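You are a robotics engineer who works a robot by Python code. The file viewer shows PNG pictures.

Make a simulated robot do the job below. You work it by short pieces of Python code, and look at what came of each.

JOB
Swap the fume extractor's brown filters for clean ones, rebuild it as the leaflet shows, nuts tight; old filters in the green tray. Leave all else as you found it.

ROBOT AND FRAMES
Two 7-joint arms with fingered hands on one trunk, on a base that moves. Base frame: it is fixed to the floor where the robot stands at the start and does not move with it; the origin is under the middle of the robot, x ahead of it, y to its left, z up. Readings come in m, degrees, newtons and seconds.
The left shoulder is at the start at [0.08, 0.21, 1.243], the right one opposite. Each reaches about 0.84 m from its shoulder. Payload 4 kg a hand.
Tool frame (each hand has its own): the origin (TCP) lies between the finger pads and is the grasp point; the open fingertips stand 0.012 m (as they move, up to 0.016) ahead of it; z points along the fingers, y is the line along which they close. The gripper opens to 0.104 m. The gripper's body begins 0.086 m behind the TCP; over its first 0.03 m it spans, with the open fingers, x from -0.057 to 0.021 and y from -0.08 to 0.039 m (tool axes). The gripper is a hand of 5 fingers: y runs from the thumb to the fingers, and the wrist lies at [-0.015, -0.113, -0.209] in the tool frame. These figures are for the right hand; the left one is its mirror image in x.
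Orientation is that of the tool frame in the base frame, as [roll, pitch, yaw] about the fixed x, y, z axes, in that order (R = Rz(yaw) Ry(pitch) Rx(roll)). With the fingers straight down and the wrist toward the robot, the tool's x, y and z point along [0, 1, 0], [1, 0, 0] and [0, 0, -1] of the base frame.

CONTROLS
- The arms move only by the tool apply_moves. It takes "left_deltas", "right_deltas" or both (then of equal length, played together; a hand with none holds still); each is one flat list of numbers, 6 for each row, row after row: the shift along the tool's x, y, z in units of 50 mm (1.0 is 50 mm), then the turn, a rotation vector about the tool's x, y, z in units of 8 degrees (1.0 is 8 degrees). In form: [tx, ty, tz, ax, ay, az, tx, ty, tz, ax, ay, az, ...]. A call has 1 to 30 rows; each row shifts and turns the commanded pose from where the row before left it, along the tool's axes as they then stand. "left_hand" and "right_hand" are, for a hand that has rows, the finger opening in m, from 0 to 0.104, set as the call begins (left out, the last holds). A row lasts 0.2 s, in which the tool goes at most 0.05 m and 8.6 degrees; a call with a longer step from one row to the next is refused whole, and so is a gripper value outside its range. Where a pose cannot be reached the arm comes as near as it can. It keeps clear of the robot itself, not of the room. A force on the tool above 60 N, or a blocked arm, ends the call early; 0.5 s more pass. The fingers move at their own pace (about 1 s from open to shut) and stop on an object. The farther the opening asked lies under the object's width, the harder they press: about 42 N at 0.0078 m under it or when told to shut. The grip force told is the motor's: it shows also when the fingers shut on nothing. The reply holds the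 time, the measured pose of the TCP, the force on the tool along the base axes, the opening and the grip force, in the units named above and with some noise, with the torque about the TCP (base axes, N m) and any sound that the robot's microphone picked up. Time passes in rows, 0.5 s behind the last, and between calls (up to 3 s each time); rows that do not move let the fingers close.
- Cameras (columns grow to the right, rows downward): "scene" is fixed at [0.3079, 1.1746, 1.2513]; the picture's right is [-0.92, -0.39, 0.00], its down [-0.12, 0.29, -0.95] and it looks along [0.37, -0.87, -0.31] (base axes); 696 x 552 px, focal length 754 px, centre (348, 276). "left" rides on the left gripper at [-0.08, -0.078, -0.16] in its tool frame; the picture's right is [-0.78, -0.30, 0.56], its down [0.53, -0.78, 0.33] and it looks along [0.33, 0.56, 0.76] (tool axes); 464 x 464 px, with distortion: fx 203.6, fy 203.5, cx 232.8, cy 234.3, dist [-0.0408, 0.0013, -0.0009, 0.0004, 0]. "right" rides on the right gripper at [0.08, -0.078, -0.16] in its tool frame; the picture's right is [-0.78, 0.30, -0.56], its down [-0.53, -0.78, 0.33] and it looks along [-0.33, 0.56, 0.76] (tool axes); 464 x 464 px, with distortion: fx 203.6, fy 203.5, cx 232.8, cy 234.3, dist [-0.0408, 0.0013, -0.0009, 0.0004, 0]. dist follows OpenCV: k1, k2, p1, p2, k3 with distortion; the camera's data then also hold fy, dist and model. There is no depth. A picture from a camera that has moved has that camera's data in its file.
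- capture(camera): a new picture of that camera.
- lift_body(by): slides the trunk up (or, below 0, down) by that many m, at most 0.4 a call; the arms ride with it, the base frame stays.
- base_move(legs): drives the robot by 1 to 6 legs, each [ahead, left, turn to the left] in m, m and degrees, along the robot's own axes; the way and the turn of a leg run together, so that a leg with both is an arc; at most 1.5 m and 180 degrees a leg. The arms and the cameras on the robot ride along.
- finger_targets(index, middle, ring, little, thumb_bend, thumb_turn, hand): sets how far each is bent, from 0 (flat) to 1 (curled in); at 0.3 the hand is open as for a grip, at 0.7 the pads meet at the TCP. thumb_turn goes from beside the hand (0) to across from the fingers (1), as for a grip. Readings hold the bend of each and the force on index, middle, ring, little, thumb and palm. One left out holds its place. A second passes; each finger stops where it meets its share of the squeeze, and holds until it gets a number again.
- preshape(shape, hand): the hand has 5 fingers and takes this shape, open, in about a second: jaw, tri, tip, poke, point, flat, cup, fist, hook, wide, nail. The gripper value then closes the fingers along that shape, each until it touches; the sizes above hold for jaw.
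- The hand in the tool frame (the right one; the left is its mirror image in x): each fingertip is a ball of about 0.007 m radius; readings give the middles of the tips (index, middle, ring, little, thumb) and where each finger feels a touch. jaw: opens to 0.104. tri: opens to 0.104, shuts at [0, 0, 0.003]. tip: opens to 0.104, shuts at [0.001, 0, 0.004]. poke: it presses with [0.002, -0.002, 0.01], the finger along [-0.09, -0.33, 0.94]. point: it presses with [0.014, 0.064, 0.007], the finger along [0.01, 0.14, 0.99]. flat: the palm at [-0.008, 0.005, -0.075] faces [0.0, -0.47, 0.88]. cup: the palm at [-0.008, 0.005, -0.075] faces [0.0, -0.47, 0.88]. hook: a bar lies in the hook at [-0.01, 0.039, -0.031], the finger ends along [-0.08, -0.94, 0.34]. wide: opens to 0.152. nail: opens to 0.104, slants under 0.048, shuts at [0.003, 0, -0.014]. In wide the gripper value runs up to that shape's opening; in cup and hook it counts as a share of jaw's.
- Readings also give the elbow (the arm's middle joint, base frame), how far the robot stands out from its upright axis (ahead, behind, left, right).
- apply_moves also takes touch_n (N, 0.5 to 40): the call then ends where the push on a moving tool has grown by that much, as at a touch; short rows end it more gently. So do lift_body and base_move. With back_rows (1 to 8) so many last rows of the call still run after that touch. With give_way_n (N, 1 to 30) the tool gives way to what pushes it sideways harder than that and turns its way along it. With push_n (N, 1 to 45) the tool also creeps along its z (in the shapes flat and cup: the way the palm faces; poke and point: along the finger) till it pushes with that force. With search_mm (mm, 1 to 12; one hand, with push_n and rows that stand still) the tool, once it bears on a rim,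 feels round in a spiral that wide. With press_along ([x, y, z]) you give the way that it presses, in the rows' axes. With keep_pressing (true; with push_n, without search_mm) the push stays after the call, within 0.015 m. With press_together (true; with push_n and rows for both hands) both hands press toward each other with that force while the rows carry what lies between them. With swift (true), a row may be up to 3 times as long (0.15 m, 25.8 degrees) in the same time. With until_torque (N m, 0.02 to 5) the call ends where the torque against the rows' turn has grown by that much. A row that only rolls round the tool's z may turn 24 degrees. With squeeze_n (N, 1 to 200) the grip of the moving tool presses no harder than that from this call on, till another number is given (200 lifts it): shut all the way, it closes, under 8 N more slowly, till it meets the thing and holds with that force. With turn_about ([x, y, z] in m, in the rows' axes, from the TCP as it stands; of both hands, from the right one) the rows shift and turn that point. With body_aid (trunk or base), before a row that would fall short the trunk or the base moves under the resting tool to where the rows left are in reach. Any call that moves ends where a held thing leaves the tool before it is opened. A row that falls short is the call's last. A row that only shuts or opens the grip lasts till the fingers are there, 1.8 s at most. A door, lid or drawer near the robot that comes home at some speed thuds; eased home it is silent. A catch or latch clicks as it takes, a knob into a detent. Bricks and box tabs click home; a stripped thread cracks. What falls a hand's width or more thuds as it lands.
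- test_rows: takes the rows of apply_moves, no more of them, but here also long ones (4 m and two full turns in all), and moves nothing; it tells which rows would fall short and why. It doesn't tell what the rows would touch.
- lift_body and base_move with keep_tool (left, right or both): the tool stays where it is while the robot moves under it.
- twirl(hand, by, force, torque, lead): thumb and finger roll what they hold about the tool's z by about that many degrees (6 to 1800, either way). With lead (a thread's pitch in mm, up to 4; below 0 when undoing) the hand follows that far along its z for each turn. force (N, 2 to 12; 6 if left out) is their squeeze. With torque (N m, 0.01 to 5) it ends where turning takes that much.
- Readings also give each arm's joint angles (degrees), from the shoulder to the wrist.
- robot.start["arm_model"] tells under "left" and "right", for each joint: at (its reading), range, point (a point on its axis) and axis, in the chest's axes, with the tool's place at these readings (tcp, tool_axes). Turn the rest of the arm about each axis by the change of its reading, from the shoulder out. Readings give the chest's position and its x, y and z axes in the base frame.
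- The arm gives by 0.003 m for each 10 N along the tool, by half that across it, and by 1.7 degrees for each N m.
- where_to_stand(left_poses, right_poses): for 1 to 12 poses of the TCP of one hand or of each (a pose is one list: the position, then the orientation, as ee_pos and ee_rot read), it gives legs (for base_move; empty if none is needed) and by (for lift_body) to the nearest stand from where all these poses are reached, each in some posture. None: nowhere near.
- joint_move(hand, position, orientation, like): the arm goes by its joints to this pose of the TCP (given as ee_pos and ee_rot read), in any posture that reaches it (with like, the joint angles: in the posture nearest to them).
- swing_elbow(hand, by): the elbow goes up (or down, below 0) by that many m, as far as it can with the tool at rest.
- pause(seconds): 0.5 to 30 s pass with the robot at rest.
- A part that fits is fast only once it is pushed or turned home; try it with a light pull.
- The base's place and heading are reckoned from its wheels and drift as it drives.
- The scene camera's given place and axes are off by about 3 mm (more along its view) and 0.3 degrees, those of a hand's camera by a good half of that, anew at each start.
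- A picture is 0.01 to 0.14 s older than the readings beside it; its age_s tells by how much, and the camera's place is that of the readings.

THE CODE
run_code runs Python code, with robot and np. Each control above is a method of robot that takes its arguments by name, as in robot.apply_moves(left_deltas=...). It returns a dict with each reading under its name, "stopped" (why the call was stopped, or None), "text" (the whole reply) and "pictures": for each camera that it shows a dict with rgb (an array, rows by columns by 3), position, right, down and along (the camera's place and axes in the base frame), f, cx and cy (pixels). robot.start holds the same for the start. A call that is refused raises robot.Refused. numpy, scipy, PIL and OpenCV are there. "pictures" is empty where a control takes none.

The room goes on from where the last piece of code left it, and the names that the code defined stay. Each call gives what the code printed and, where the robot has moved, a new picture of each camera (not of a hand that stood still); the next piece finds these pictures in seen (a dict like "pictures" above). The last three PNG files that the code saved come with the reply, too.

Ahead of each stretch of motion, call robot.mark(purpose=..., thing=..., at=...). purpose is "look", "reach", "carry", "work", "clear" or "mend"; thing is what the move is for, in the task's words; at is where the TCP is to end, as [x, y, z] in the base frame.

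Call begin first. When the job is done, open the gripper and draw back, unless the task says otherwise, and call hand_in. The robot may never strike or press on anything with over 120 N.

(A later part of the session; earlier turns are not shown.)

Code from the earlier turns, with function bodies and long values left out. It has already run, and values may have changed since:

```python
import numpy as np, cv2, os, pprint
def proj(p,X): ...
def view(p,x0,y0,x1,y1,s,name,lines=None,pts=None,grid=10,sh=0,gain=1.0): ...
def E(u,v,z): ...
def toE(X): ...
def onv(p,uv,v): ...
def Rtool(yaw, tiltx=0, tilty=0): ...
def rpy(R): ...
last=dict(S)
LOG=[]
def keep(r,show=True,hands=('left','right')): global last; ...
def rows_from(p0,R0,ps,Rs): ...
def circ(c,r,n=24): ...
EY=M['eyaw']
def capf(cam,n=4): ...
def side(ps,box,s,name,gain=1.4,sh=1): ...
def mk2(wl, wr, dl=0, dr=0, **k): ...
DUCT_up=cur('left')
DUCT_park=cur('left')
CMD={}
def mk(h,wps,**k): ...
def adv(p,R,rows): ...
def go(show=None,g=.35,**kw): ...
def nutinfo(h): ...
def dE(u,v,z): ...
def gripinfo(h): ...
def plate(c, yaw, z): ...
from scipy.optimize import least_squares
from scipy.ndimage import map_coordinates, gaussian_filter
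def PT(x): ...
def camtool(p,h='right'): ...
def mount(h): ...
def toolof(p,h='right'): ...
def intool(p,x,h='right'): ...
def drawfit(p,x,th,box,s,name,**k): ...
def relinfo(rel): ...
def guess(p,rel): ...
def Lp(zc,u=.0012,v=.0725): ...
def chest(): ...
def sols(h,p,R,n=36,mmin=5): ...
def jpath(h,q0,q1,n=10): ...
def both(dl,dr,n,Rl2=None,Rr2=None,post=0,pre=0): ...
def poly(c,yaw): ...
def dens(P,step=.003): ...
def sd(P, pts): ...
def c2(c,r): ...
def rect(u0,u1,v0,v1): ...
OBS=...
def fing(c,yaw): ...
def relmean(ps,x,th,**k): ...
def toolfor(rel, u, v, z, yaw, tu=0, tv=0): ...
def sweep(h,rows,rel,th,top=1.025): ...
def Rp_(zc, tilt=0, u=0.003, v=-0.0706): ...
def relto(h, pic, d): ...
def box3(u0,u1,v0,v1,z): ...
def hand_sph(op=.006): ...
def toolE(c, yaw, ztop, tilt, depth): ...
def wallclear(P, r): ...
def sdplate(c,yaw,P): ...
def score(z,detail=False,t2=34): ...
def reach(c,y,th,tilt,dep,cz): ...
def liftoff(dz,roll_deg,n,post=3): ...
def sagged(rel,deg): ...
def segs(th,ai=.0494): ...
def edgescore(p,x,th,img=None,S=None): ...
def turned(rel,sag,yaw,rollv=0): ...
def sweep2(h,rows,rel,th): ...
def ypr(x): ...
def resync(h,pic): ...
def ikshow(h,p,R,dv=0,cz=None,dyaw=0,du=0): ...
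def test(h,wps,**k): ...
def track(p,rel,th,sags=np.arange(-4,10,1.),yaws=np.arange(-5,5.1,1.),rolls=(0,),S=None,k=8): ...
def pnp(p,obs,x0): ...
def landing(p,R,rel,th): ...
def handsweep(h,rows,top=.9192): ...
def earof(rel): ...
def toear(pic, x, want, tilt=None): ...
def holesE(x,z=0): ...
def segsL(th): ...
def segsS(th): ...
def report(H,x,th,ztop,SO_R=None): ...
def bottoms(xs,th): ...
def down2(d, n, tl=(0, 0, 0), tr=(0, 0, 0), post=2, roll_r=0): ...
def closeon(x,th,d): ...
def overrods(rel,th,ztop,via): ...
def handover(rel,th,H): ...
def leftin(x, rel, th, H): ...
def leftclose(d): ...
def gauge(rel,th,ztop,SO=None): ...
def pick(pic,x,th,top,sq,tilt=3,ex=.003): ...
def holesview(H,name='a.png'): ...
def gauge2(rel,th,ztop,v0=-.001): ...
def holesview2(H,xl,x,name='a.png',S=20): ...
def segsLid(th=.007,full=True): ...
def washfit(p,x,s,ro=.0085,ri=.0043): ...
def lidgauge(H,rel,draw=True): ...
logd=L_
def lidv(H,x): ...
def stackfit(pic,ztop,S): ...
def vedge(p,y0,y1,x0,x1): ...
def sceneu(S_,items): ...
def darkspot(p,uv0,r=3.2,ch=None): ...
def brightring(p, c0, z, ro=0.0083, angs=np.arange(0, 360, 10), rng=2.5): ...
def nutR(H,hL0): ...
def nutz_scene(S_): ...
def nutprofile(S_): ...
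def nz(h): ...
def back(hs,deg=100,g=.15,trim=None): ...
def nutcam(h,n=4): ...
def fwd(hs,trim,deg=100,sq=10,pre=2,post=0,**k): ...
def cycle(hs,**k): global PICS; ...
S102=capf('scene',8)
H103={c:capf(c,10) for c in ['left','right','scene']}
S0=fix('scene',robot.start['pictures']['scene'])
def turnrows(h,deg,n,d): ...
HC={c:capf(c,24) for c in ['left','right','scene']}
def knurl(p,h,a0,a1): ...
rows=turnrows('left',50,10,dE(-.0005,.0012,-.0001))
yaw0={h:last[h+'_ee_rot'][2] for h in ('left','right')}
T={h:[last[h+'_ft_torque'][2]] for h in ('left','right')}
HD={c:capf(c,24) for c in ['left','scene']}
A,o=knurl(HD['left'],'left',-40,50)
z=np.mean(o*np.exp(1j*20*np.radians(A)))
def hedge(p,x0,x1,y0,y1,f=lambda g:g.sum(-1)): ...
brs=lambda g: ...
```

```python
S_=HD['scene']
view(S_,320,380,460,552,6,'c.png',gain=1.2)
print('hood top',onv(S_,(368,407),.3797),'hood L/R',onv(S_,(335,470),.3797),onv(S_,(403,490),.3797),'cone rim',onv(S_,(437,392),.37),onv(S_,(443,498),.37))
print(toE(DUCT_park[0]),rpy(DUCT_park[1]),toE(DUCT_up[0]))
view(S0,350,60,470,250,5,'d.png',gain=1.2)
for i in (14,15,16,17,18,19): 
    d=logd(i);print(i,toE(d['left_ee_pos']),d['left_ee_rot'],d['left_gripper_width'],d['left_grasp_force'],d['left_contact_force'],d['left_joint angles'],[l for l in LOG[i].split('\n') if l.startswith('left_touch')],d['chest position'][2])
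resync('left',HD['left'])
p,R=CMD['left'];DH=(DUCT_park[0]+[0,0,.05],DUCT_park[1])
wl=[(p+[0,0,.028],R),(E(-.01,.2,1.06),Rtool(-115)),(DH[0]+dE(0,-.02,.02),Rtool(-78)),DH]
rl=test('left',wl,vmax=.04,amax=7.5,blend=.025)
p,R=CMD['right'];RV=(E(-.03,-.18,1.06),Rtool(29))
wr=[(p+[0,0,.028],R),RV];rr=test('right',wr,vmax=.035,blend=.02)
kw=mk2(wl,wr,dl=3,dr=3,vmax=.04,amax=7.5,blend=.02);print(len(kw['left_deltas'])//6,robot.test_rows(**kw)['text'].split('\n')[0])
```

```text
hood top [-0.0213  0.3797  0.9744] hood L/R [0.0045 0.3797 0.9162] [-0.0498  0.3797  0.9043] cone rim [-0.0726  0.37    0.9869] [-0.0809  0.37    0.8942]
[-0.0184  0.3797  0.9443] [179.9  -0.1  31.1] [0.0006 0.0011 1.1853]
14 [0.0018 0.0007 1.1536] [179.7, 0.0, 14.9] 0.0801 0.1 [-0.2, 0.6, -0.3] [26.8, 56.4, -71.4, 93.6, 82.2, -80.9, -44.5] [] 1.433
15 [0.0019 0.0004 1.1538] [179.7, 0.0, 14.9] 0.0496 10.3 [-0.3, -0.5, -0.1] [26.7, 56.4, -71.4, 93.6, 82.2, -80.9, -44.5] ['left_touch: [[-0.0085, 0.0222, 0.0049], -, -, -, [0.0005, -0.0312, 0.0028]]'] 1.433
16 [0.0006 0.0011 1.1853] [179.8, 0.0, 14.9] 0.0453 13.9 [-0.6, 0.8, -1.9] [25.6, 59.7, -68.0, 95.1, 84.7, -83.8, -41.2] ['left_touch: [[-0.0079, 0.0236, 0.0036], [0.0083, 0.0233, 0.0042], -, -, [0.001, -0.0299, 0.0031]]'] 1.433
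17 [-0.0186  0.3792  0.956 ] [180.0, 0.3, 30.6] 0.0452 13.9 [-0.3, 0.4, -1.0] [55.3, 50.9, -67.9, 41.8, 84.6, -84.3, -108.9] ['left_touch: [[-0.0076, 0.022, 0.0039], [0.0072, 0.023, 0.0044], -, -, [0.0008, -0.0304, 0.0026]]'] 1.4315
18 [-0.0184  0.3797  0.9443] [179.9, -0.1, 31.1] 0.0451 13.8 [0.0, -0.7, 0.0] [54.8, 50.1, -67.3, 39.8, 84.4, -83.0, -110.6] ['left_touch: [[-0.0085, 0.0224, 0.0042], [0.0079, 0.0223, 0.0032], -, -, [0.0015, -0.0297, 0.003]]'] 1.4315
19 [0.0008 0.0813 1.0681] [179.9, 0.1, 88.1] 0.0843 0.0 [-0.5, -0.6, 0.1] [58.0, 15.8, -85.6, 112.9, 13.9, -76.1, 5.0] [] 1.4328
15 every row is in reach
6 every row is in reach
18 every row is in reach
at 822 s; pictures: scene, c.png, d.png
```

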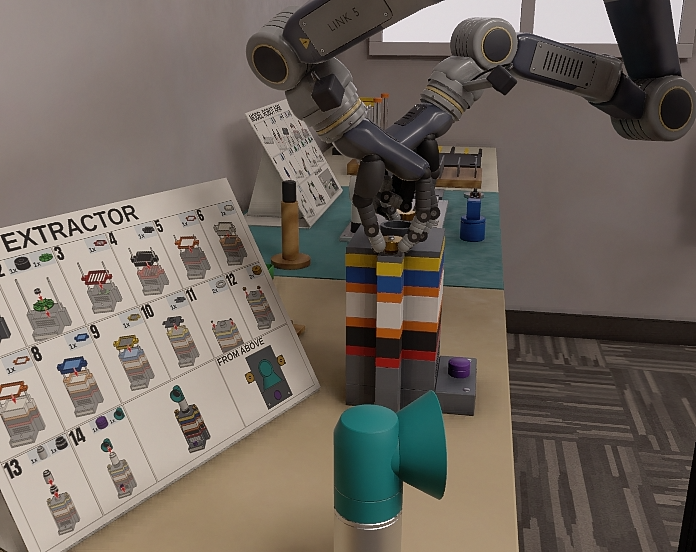

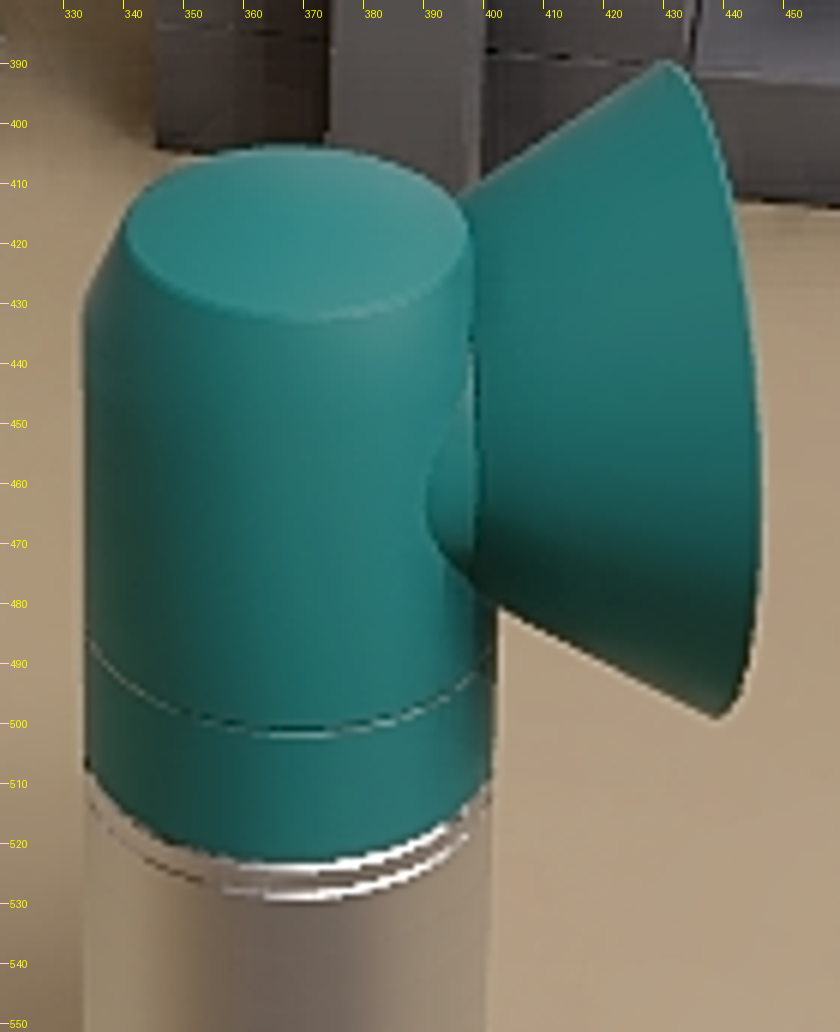

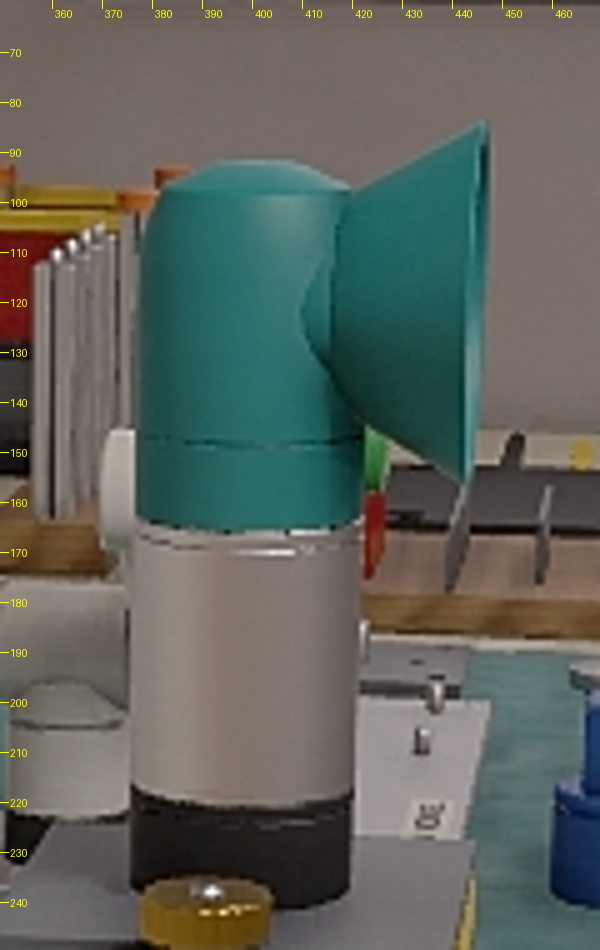

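```python
robot.mark(purpose='reach',thing='duct with hood (right hand draws back)',at=[float(a) for a in DUCT_park[0]])
r=go(**kw,left_hand=.08,right_hand=.05)
H104={c:capf(c,12) for c in ['left','right','scene']}
view(H104['left'],170,190,370,390,5,'a.png',gain=1.4)
S_=H104['scene']
view(S_,370,200,430,265,14,'c.png',gain=1.3,sh=.5,lines=[circ(E(.0001,.0694,z),.0148) for z in (1.0222,)]+[circ(E(.0004,-.0686,z),.0148) for z in (1.0222,)])
view(H104['right'],60,150,240,330,5.5,'d.png',gain=1.4)
```

```text
t 828.2 stopped: None
  left E [-0.0193  0.3755  0.9938] rot [179.8, -0.1, 30.7] F [-0.3, 0.7, 0.4] T [0.04, 0.01, 0.02] w 0.079 g 0.0
     q [60.5, 66.9, -101.3, 50.4, 117.5, -72.9, -105.9] elbow [-0.3112  0.4119  1.3156] ff [0.0, 0.0, 0.1, 0.0, 0.0, 0.0]
  right E [-0.0298 -0.181   1.0584] rot [179.7, -0.1, 131.3] F [-0.6, 0.4, -0.6] T [0.03, -0.01, -0.01] w 0.0499 g 0.0
     q [17.1, -26.0, -6.9, 130.8, 13.2, -71.2, -26.4] elbow [-0.4101 -0.2617  1.1695] ff [0.1, 0.1, 0.0, 0.1, 0.0, 0.1]
  > left joints allow a turn about the tool's z of: [80.0, -60.0]
  > right joints allow a turn about the tool's z of: [150.0, -60.0]
  > stops so far: 1, the hardest at 72 N
    left measured-commanded mm [-0.8634 -4.2136 -0.5   ] deg [-0.09 -0.05 -0.4 ]
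    right measured-commanded mm [ 0.1824 -0.9951 -1.6   ] deg [ 0.27 -0.16 -0.61]
at 828 s; pictures: scene, right, left, a.png, c.png, d.png
```

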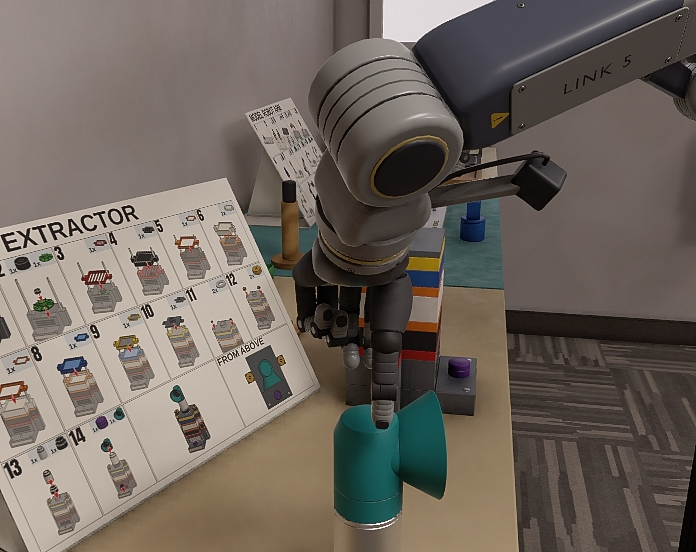

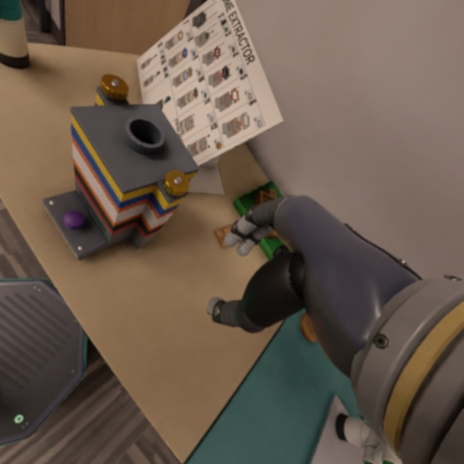

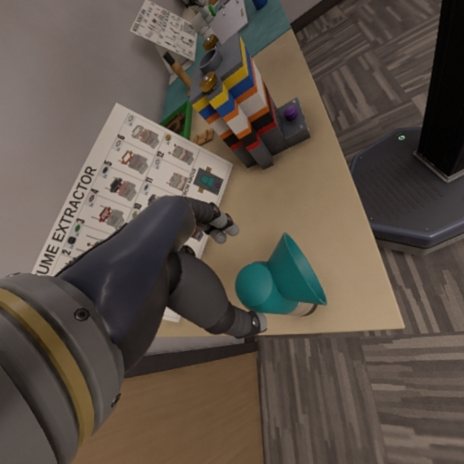

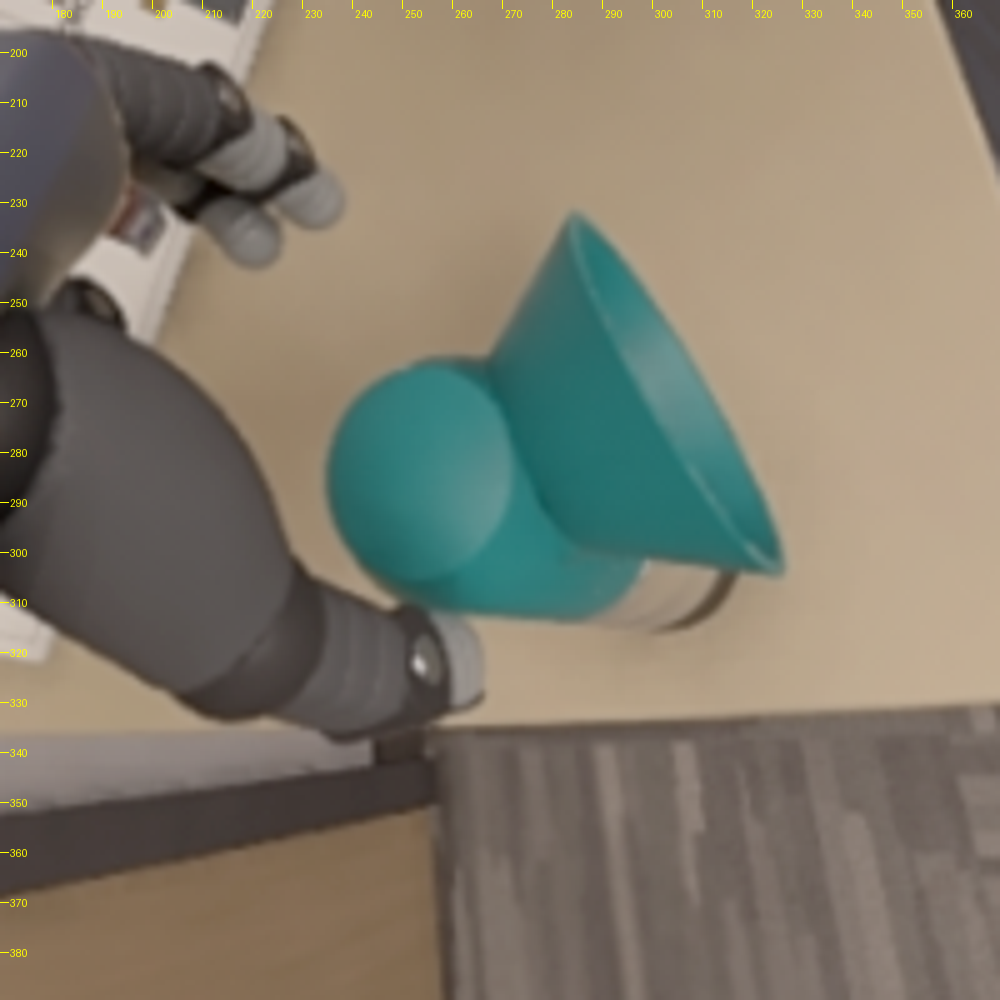

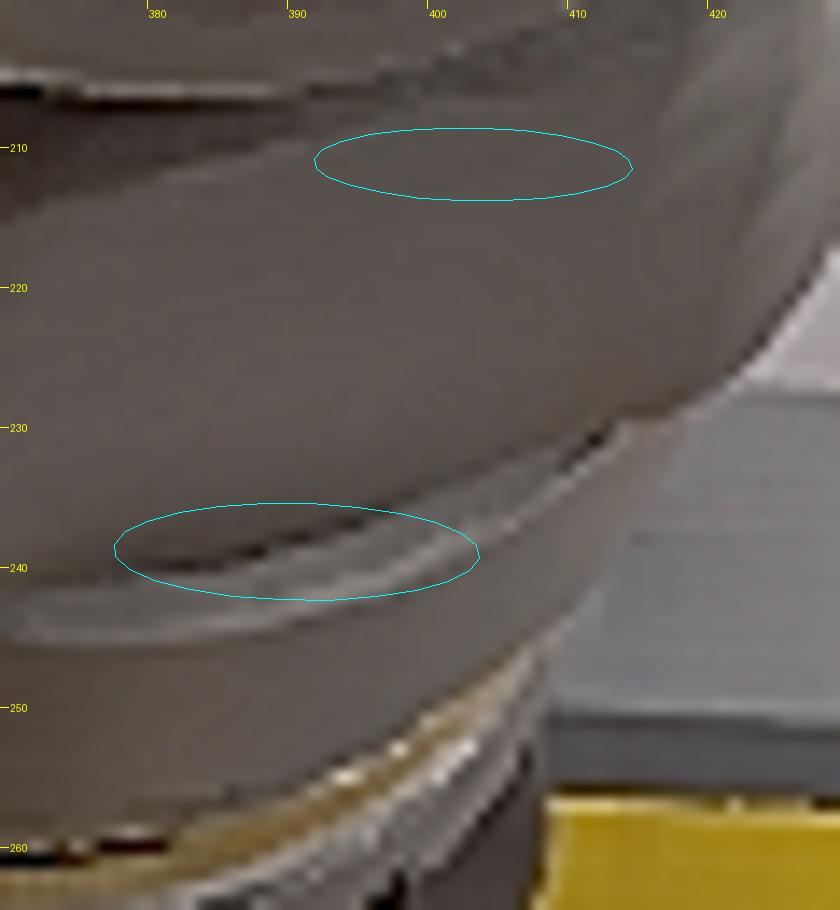

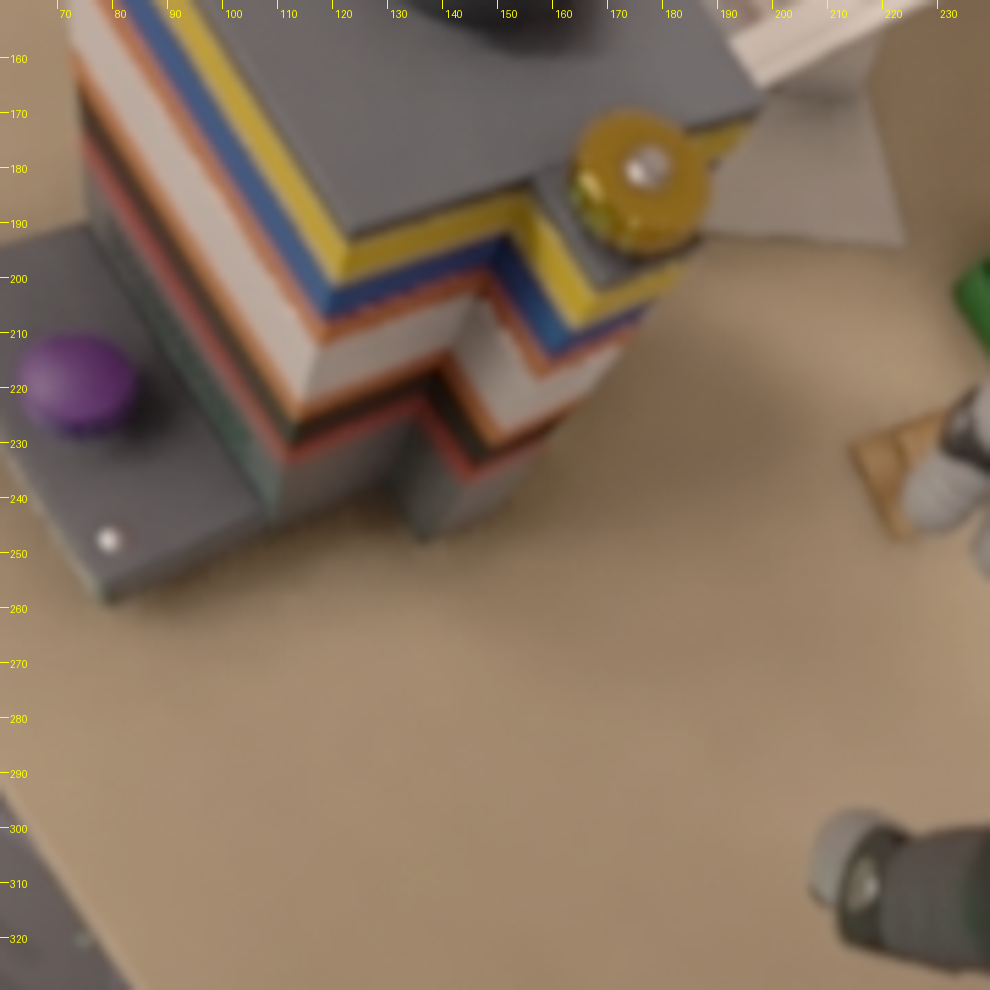

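```python
pl=H104['left'];S_=HD['scene']
TT=np.linspace(0,2*np.pi,361)
def rim(u,v,z0,yaw,d,zc,r):
    a=np.radians(yaw);ax=dE(-np.cos(a),-np.sin(a),0);b=dE(-np.sin(a),np.cos(a),0)
    return E(u,v,z0+zc)+ax*d+r*(np.outer(np.cos(TT),b)+np.outer(np.sin(TT),[0,0,1]))
def ring(u,v,z,r): return E(u,v,z)+r*np.c_[np.cos(TT),np.sin(TT),0*TT]
def dist(p,C,pts):
    q=proj(p,C);o=[]
    for t in pts:
        a=q[:-1];b=q[1:];s=np.clip(((t-a)*(b-a)).sum(1)/(((b-a)**2).sum(1)+1e-9),0,1);o.append(np.min(np.linalg.norm(a+s[:,None]*(b-a)-t,axis=1)))
    return np.array(o)
A5=lambda L,x0,y0,s:[np.array([x0+x/s-.5,y0+y/s-.5]) for x,y in L]
rimL=A5([(576,212),(620,262),(700,388),(760,500),(784,565),(775,574),(720,515),(650,400),(590,260)],170,190,5)
topL=A5([(327,470),(350,405),(430,366),(490,400),(512,470),(480,555),(420,580),(350,548)],170,190,5)
rimS=A5([(668,60),(700,105),(735,230),(758,400),(762,520),(748,660),(718,719)],320,380,6)
topS=A5([(125,230),(180,165),(290,146),(400,168),(466,230),(400,300),(290,320),(180,295)],320,380,6)
def res(x):
    u,v,yaw,d,zc,r,zt,rt,du,dv=x
    return np.r_[dist(pl,rim(u,v,.8,yaw,d,zc,r),rimL),dist(pl,ring(u,v,.8+zt,rt),topL),dist(S_,rim(u+du,v+dv,.8,yaw,d,zc,r),rimS),dist(S_,ring(u+du,v+dv,.8+zt,rt),topS),du/.002,dv/.002]
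o=least_squares(res,[-.02,.381,16,.057,.141,.046,.166,.022,0,0],x_scale=[.001,.001,1,.001,.001,.001,.001,.001,.001,.001]);DX=o.x;print(DX.round(4),np.abs(o.fun).max())
u,v,yaw,d,zc,r_,zt,rt,du,dv=DX
view(pl,200,210,350,360,6,'a.png',gain=1.4,lines=[rim(u,v,.8,yaw,d,zc,r_),ring(u,v,.8+zt,rt),ring(u,v,.8,.027)])
rim0=A5([(484,121),(490,170),(486,300),(476,440),(466,487),(463,400),(470,250),(478,150)],350,60,5)
o0=least_squares(lambda x:dist(S0,rim(x[0],.0004,x[1],x[2],d,zc,r_),rim0),[0,1.0062,0],x_scale=[.001,.001,1]);print('start',o0.x,o0.fun.round(2))
view(S0,350,60,470,250,5,'d.png',gain=1.2,lines=[rim(o0.x[0],.0004,o0.x[1],o0.x[2],d,zc,r_),ring(o0.x[0],.0004,o0.x[1]+zt,rt),ring(o0.x[0],.0004,o0.x[1],.027)])
```

```text
[-0.0228  0.3826 16.2141  0.0516  0.1409  0.0414  0.1666  0.0218  0.0006 -0.0004] 2.0733349238997274
start [-0.0004  1.0066 -0.3288] [0.07 0.16 0.03 0.06 0.12 0.04 0.14 0.02]
at 828 s; pictures: a.png, d.png
```

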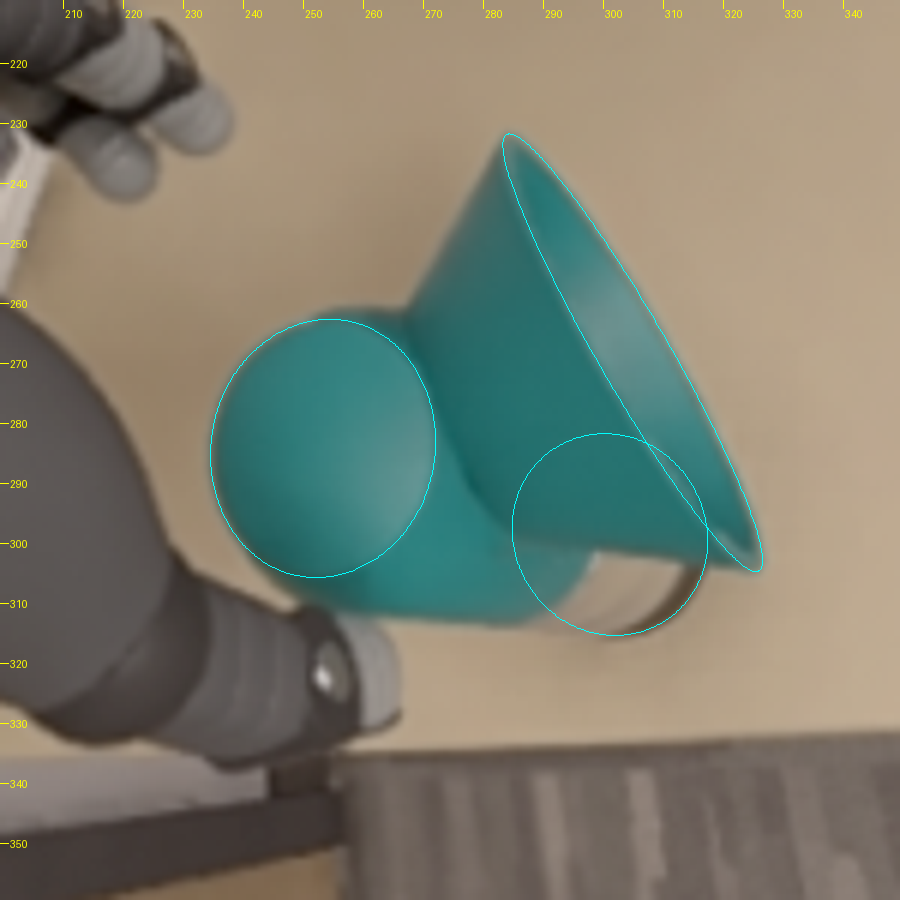

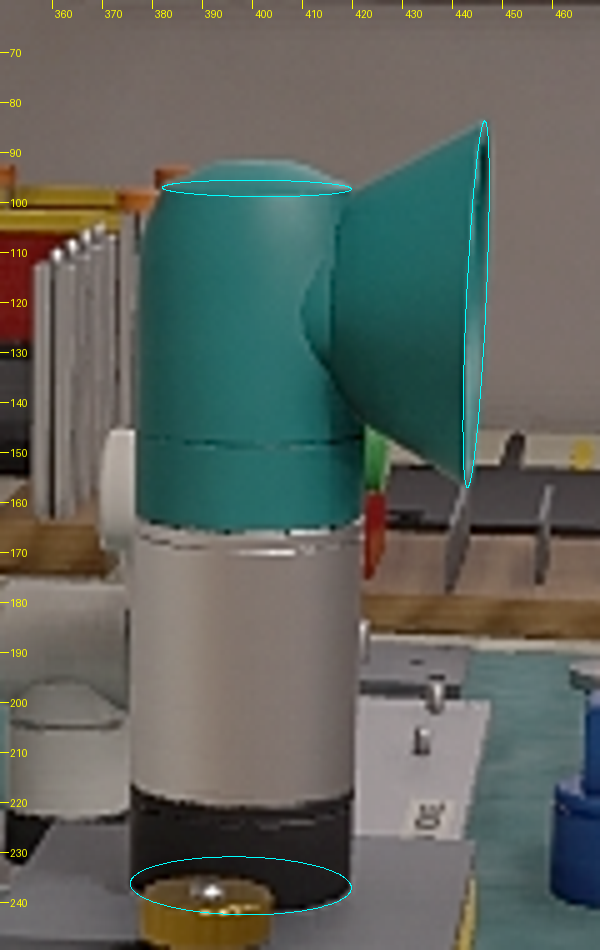

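```python
resync('left',pl);Rg=Rtool(-72)
G=(E(DX[0],DX[1],.9443)-Rg@np.array([.0003,-.003,0]),Rg)
rows=mk('left',[(G[0]+[0,0,.03],Rg),G],vmax=.02,blend=.01)
robot.mark(purpose='reach',thing='duct with hood',at=[float(a) for a in G[0]])
r=go(left_deltas=rows,g=.2)
def ductfit(p,x0,z0):
    # hood's top disc in a hand picture: teal against the rest, on the far side
    img=p['rgb'].astype(np.float32);tl=gaussian_filter((img[...,1]-img[...,0])/(img.sum(2)+25),.5);c=E(x0[0],x0[1],z0+DX[6])
    for it in range(5):
        d=(c-np.array(p['position']))[:2];a0=np.arctan2(d[1],d[0]);A=[];b=[]
        for a in a0+np.radians(np.arange(-60,61,6)):
            n=np.array([np.cos(a),np.sin(a),0]);rs=np.arange(-.005,.0051,.0002);v=map_coordinates(tl,proj(p,c+np.outer(DX[7]+rs,n))[:,::-1].T,order=1)
            hi,lo=v[:8].mean(),v[-8:].mean()
            if hi-lo<.08: continue
            A.append(n[:2]);b.append(rs[0]+.0002*(np.sum(np.clip((v-lo)/(hi-lo),0,1))-.5))
        c[:2]+=np.linalg.lstsq(np.array(A),np.array(b),rcond=None)[0]
    return c,len(b)
c_ref,n=ductfit(pl,DX[:2],.8);bias=E(DX[0],DX[1],.8+DX[6])-c_ref;print('bias',bias,n)
P=capf('left',8);c,n=ductfit(P,DX[:2],.8);c=c+bias;P_,R_=toolof(P,'left');t=R_.T@(c-P_);print('hood top in tool',(t*1e3).round(1),n)
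view(P,170,190,370,390,5,'a.png',gain=1.4,lines=[ring(*toE(c),DX[7])])
```

```text
t 829.6 stopped: None
  left E [-0.0186  0.3798  0.9444] rot [179.6, -0.2, 30.7] F [0.6, 0.7, 0.0] T [-0.02, -0.03, 0.0] w 0.079 g 0.1
     q [55.6, 61.1, -99.2, 38.8, 116.4, -72.6, -113.4] elbow [-0.2907  0.3906  1.2907] ff [0.0, 0.1, 0.0, 0.0, 0.0, 0.0]
  > left joints allow a turn about the tool's z of: [60.0, -60.0]
  > stops so far: 1, the hardest at 72 N
    left measured-commanded mm [3.5663 0.1159 0.1   ] deg [-0.24 -0.38 -0.21]
bias [ 0.0009 -0.      0.    ] 21
hood top in tool [ -4.   -5.1 -22.8] 13
at 830 s; pictures: scene, left, a.png
```

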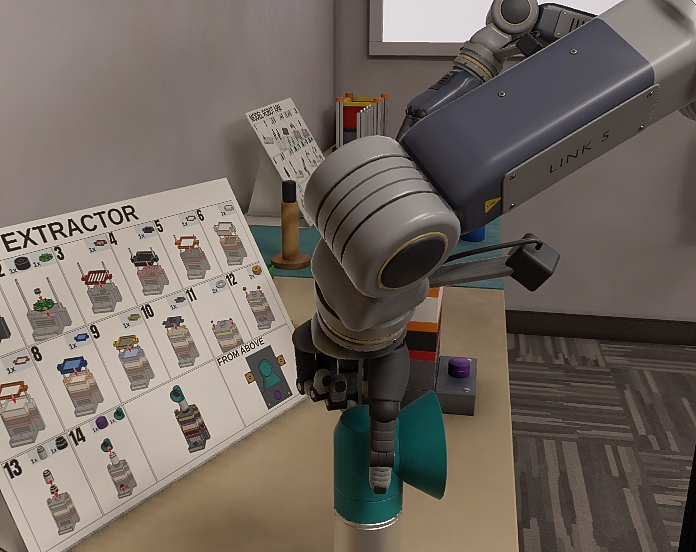

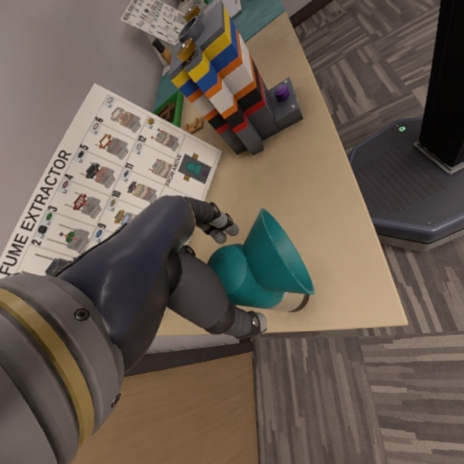

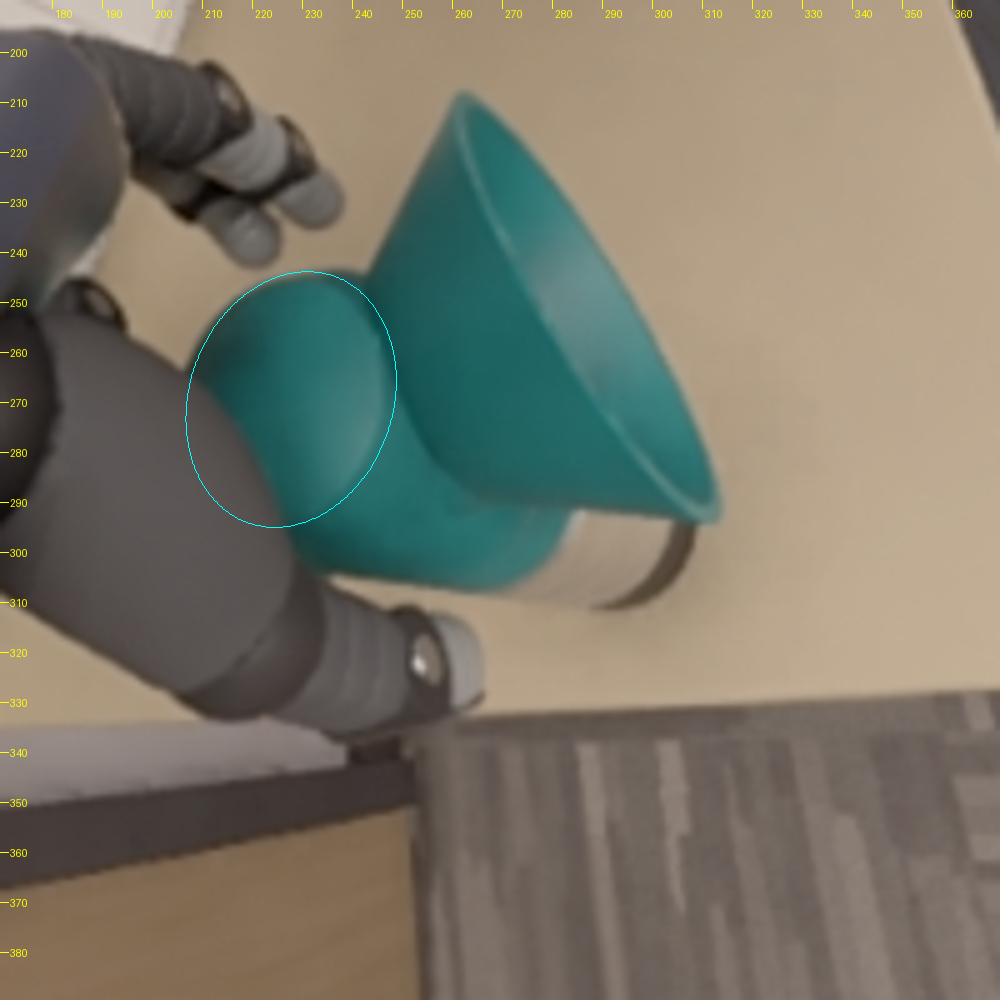

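```python
resync('left',P);p,R=CMD['left']
r=go(left_deltas=rows_from(p,R,[p+R@np.array([-.0026,-.0008,0])],[R])+[0.]*36,left_hand=0.,squeeze_n=22,g=.1)
gripinfo('left')
PD=capf('left',10)
def rimfit(p,x0,T=None):
    # cone rim in a hand picture: edge search along the far half, then (u,v,yaw)
    img=np.dstack([gaussian_filter(p['rgb'][...,c].astype(float),.6) for c in range(3)]);tl=(img[...,1]-img[...,0])/(img.sum(2)+25)
    x=np.array(x0,float)
    for it in range(4):
        C=rim(x[0],x[1],x[3],x[2],DX[3],DX[4],DX[5]);uv=proj(p,C);t=np.gradient(uv,axis=0);t/=np.linalg.norm(t,axis=1)[:,None];n=np.c_[-t[:,1],t[:,0]]
        n*=np.sign(((uv-uv.mean(0))*n).sum(1))[:,None];s=np.arange(-4,4.01,.1);pts=[]
        for k in range(0,360,4):
            v=map_coordinates(tl,(uv[k]+s[:,None]*n[k])[:,::-1].T,order=1);hi,lo=v[:8].mean(),v[-8:].mean()
            if hi-lo>.12 and lo<.03: pts.append((k,uv[k]+n[k]*(s[0]+.1*(np.sum(np.clip((v-lo)/(hi-lo),0,1))-.5)),n[k]))
        K=[a[0] for a in pts];Q=np.array([a[1] for a in pts]);N=np.array([a[2] for a in pts])
        o=least_squares(lambda y:((proj(p,rim(y[0],y[1],x[3],y[2],DX[3],DX[4],DX[5])[K])-Q)*N).sum(1),x[:3],x_scale=[.001,.001,1],loss='soft_l1',f_scale=.3);x[:3]=o.x
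    return x,len(K),np.median(abs(o.fun))
print(rimfit(pl,[DX[0],DX[1],DX[2],.8]));print(rimfit(P,[DX[0],DX[1],DX[2],.8]));xd,n,e=rimfit(PD,[DX[0],DX[1],DX[2],.8]);print(xd,n,e)
P_,R_=toolof(PD,'left');print('axis in tool',(R_.T@(E(xd[0],xd[1],.9443)-P_)*1e3).round(1))
view(PD,170,190,370,390,5,'a.png',gain=1.4,lines=[rim(xd[0],xd[1],.8,xd[2],*DX[3:6]),ring(xd[0],xd[1],.8,.027),ring(xd[0],xd[1],.8+DX[6],DX[7])])
```

```text
t 831.4 stopped: None
  left E [-0.0216  0.3789  0.9454] rot [179.6, -0.2, 30.7] F [0.0, -0.9, 0.6] T [-0.02, 0.02, -0.02] w 0.0473 g 15.4
     q [56.5, 61.8, -101.3, 40.2, 118.0, -71.8, -113.2] elbow [-0.2926  0.3995  1.2925] ff [2.1, 0.1, 0.0, 0.0, 1.4, 0.0]
  > left joints allow a turn about the tool's z of: [70.0, -60.0]
  > stops so far: 1, the hardest at 72 N
    left measured-commanded mm [-0.7274 -0.8222  1.389 ] deg [ 0.   -0.03  0.01]
left_touch: [[-0.0077, 0.0199, 0.0044], -, -, -, [0.0008, -0.0319, 0.0029]]
[[-0.0081, 0.0247, 0.0056], [0.0088, 0.0284, 0.0034], [0.0257, -0.0077, -0.0559], [0.0353, -0.0079, -0.0613], [0.0008, -0.0384, 0.0036]]
Fmean E [-0.07  0.12 -0.16] w 0.0473 g 15.4 [2.1, 0.1, 0.0, 0.0, 1.4, 0.0]
(array([-0.0223,  0.3828, 16.2226,  0.8   ]), 64, np.float64(0.18566226781764422))
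(array([-0.0204,  0.3844, 16.0923,  0.8   ]), 66, np.float64(0.24820837703078924))
[-0.0208  0.3849 15.6029  0.8   ] 66 0.23177733179324028
axis in tool [ 1.9 -6.2 -2.2]
at 831 s; pictures: scene, left, a.png
```

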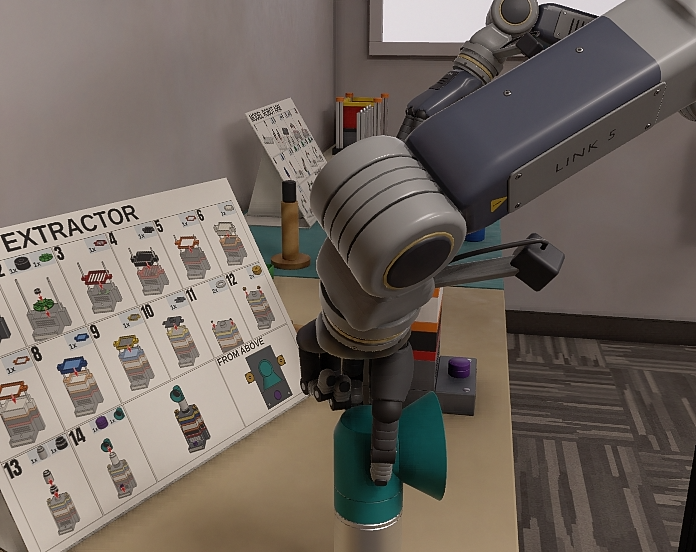

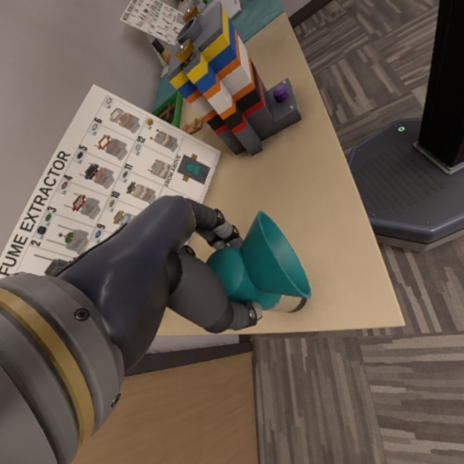

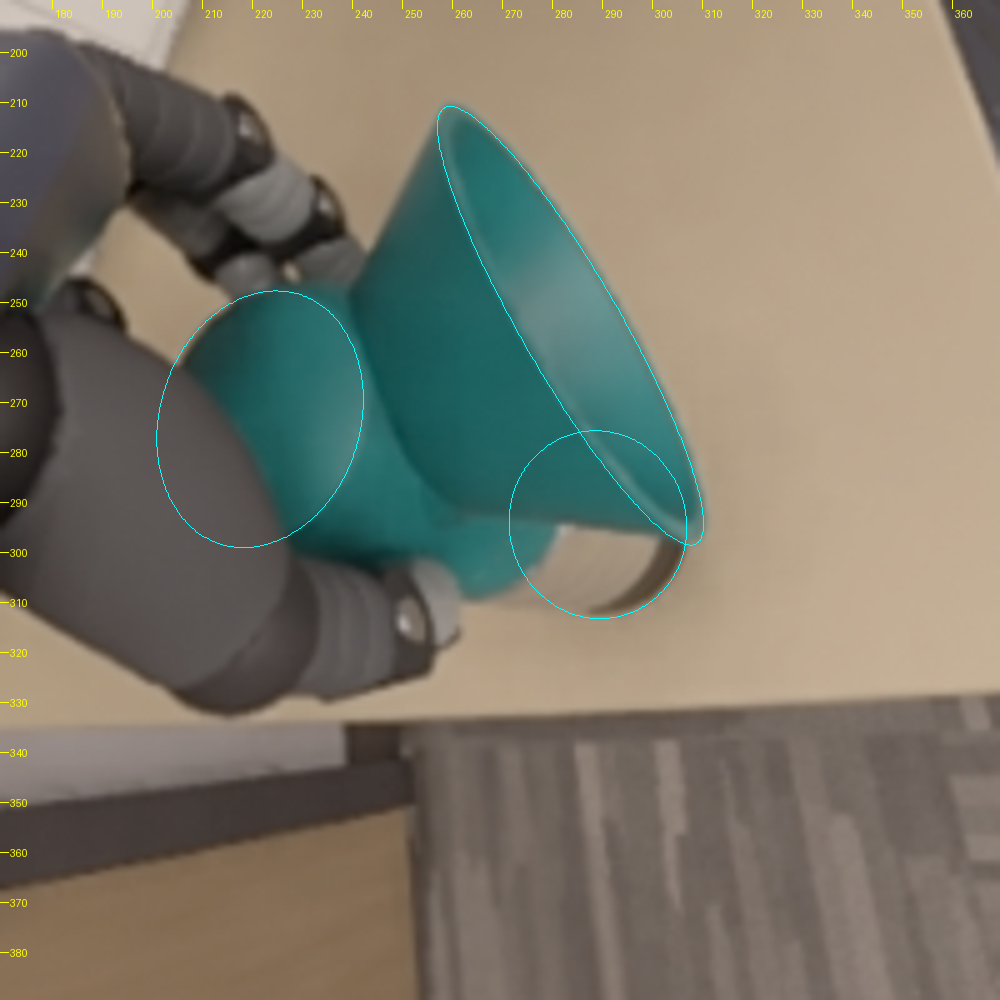

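```python
keep(robot.pause(seconds=.6),show=False);gripinfo('left')
PD=capf('left',10);xd,n,e=rimfit(PD,xd);print(xd,n,e)
P_,R_=toolof(PD,'left');tD=R_.T@(E(xd[0],xd[1],.9443)-P_);print('axis in tool',(tD*1e3).round(1))
view(PD,170,190,370,390,5,'a.png',gain=1.4,lines=[rim(xd[0],xd[1],.8,xd[2],*DX[3:6]),ring(xd[0],xd[1],.8,.027),ring(xd[0],xd[1],.8+DX[6],DX[7])])
resync('left',PD);p,R=CMD['left'];yawT=rpy(R)[2]-90-EY;print(yawT)
Rd=Rtool(yawT-xd[2]);hD=p[2]-.8
def ductpose(u,v,zb,R=None):
    R=Rd if R is None else R
    return E(u,v,zb+hD)-R@np.r_[tD[:2],0],R
wl=[(p+[0,0,.05],Rtool(yawT)),ductpose(-.018,.30,1.0,Rtool(yawT-5)),ductpose(-.008,.15,1.052,Rtool(yawT-11)),ductpose(0.001,.02,1.046),ductpose(.0012,.001,1.028)]
rl=test('left',wl,vmax=.04,amax=6,blend=.03)
q,Q=CMD['left']
for row in np.reshape(rl,(-1,6)):
    q,Q=adv(q,Q,row);print(toE(q-[0,0,hD]).round(3))
```

```text
left_touch: [[-0.0074, 0.0218, 0.0041], [0.0086, 0.0241, 0.004], -, -, [0.0009, -0.0315, 0.003]]
[[-0.0095, 0.025, 0.0041], [0.0092, 0.0276, 0.003], [0.0253, -0.0065, -0.0599], [0.0358, -0.0067, -0.066], [0.0, -0.0355, 0.003]]
Fmean E [-0.14  0.09  0.36] w 0.0416 g 22.3 [10.4, 10.4, 0.1, 0.0, 21.1, 0.0]
[-0.0205  0.3847 15.1216  0.8   ] 66 0.22981269906817192
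axis in tool [ 2.2 -5.6 -2.2]
-72.24915799553384
16 every row is in reach
[-0.021  0.379  0.811]
[-0.021  0.376  0.843]
[-0.021  0.363  0.877]
[-0.02   0.345  0.91 ]
[-0.02   0.326  0.943]
[-0.019  0.308  0.975]
[-0.018  0.283  1.001]
[-0.016  0.25   1.015]
[-0.014  0.215  1.027]
[-0.012  0.18   1.04 ]
[-0.009  0.144  1.049]
[-0.007  0.107  1.05 ]
[-0.005  0.069  1.049]
[-0.002  0.033  1.046]
[-0.001  0.003  1.036]
[-0.001 -0.005  1.028]
at 832 s; pictures: scene, left, a.png
```

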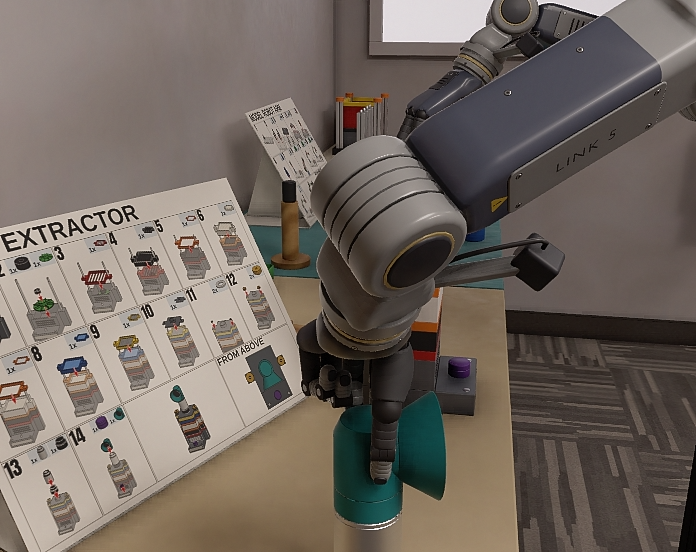

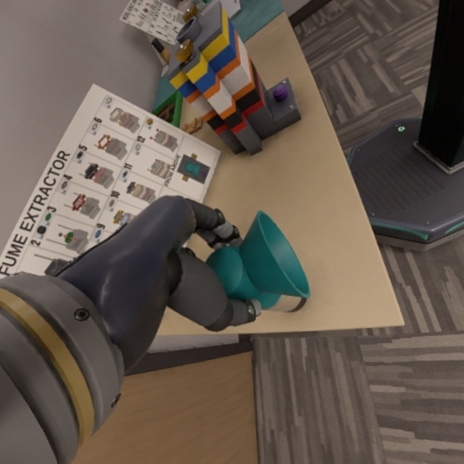

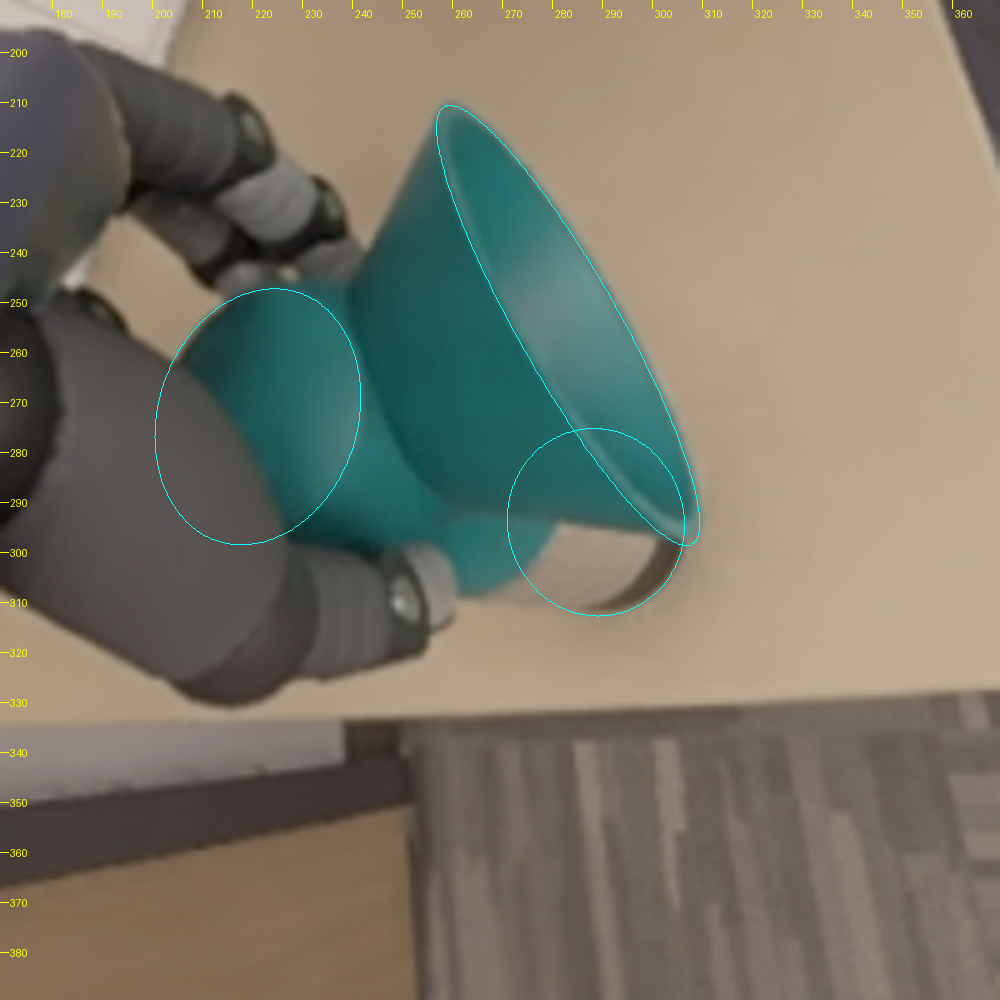

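```python
tD=np.array([.0015,-.0046,0])
wl=[(p+[0,0,.05],Rtool(yawT)),ductpose(-.018,.30,1.0,Rtool(yawT-5)),ductpose(-.008,.15,1.052,Rtool(yawT-11)),ductpose(0.001,.02,1.046),ductpose(.0012,.001,1.028)]
rl=mk('left',wl,vmax=.04,amax=6,blend=.03)
robot.mark(purpose='carry',thing='duct with hood',at=[float(a) for a in ductpose(.0012,.001,1.0062)[0]])
r=go(left_deltas=rl+[0.]*6,g=.1)
H105={c:capf(c,10) for c in ['left','right','scene']}
view(H105['scene'],360,180,440,260,12,'c.png',gain=1.5,lines=[ring(.0003,.0004,1.028,.027),ring(.0003,.0004,1.0212,.022)])
view(H105['right'],90,70,210,190,8,'d.png',gain=1.5,lines=[ring(.0003,.0004,1.028,.027),ring(.0003,.0004,1.0212,.022)])
view(H105['left'],230,230,350,350,8,'a.png',gain=1.5,lines=[ring(.0003,.0004,1.028,.027),ring(.0003,.0004,1.0212,.022)])
```

```text
t 836.2 stopped: None
  left E [ 0.0012 -0.0031  1.1715] rot [180.0, 0.1, 16.0] F [0.1, 0.3, -2.1] T [-0.05, 0.04, 0.0] w 0.0399 g 21.8
     q [28.6, 88.1, -98.8, 94.8, 112.9, -52.4, -45.0] elbow [-0.1572  0.3566  1.4214] ff [10.1, 11.8, 0.0, 0.0, 21.6, 0.0]
  > left joints allow a turn about the tool's z of: [150.0, -30.0]
  > stops so far: 1, the hardest at 72 N
    left measured-commanded mm [1.2982 0.5328 0.2905] deg [-0.03  0.1   0.46]
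at 836 s; pictures: scene, left, c.png, d.png, a.png
```

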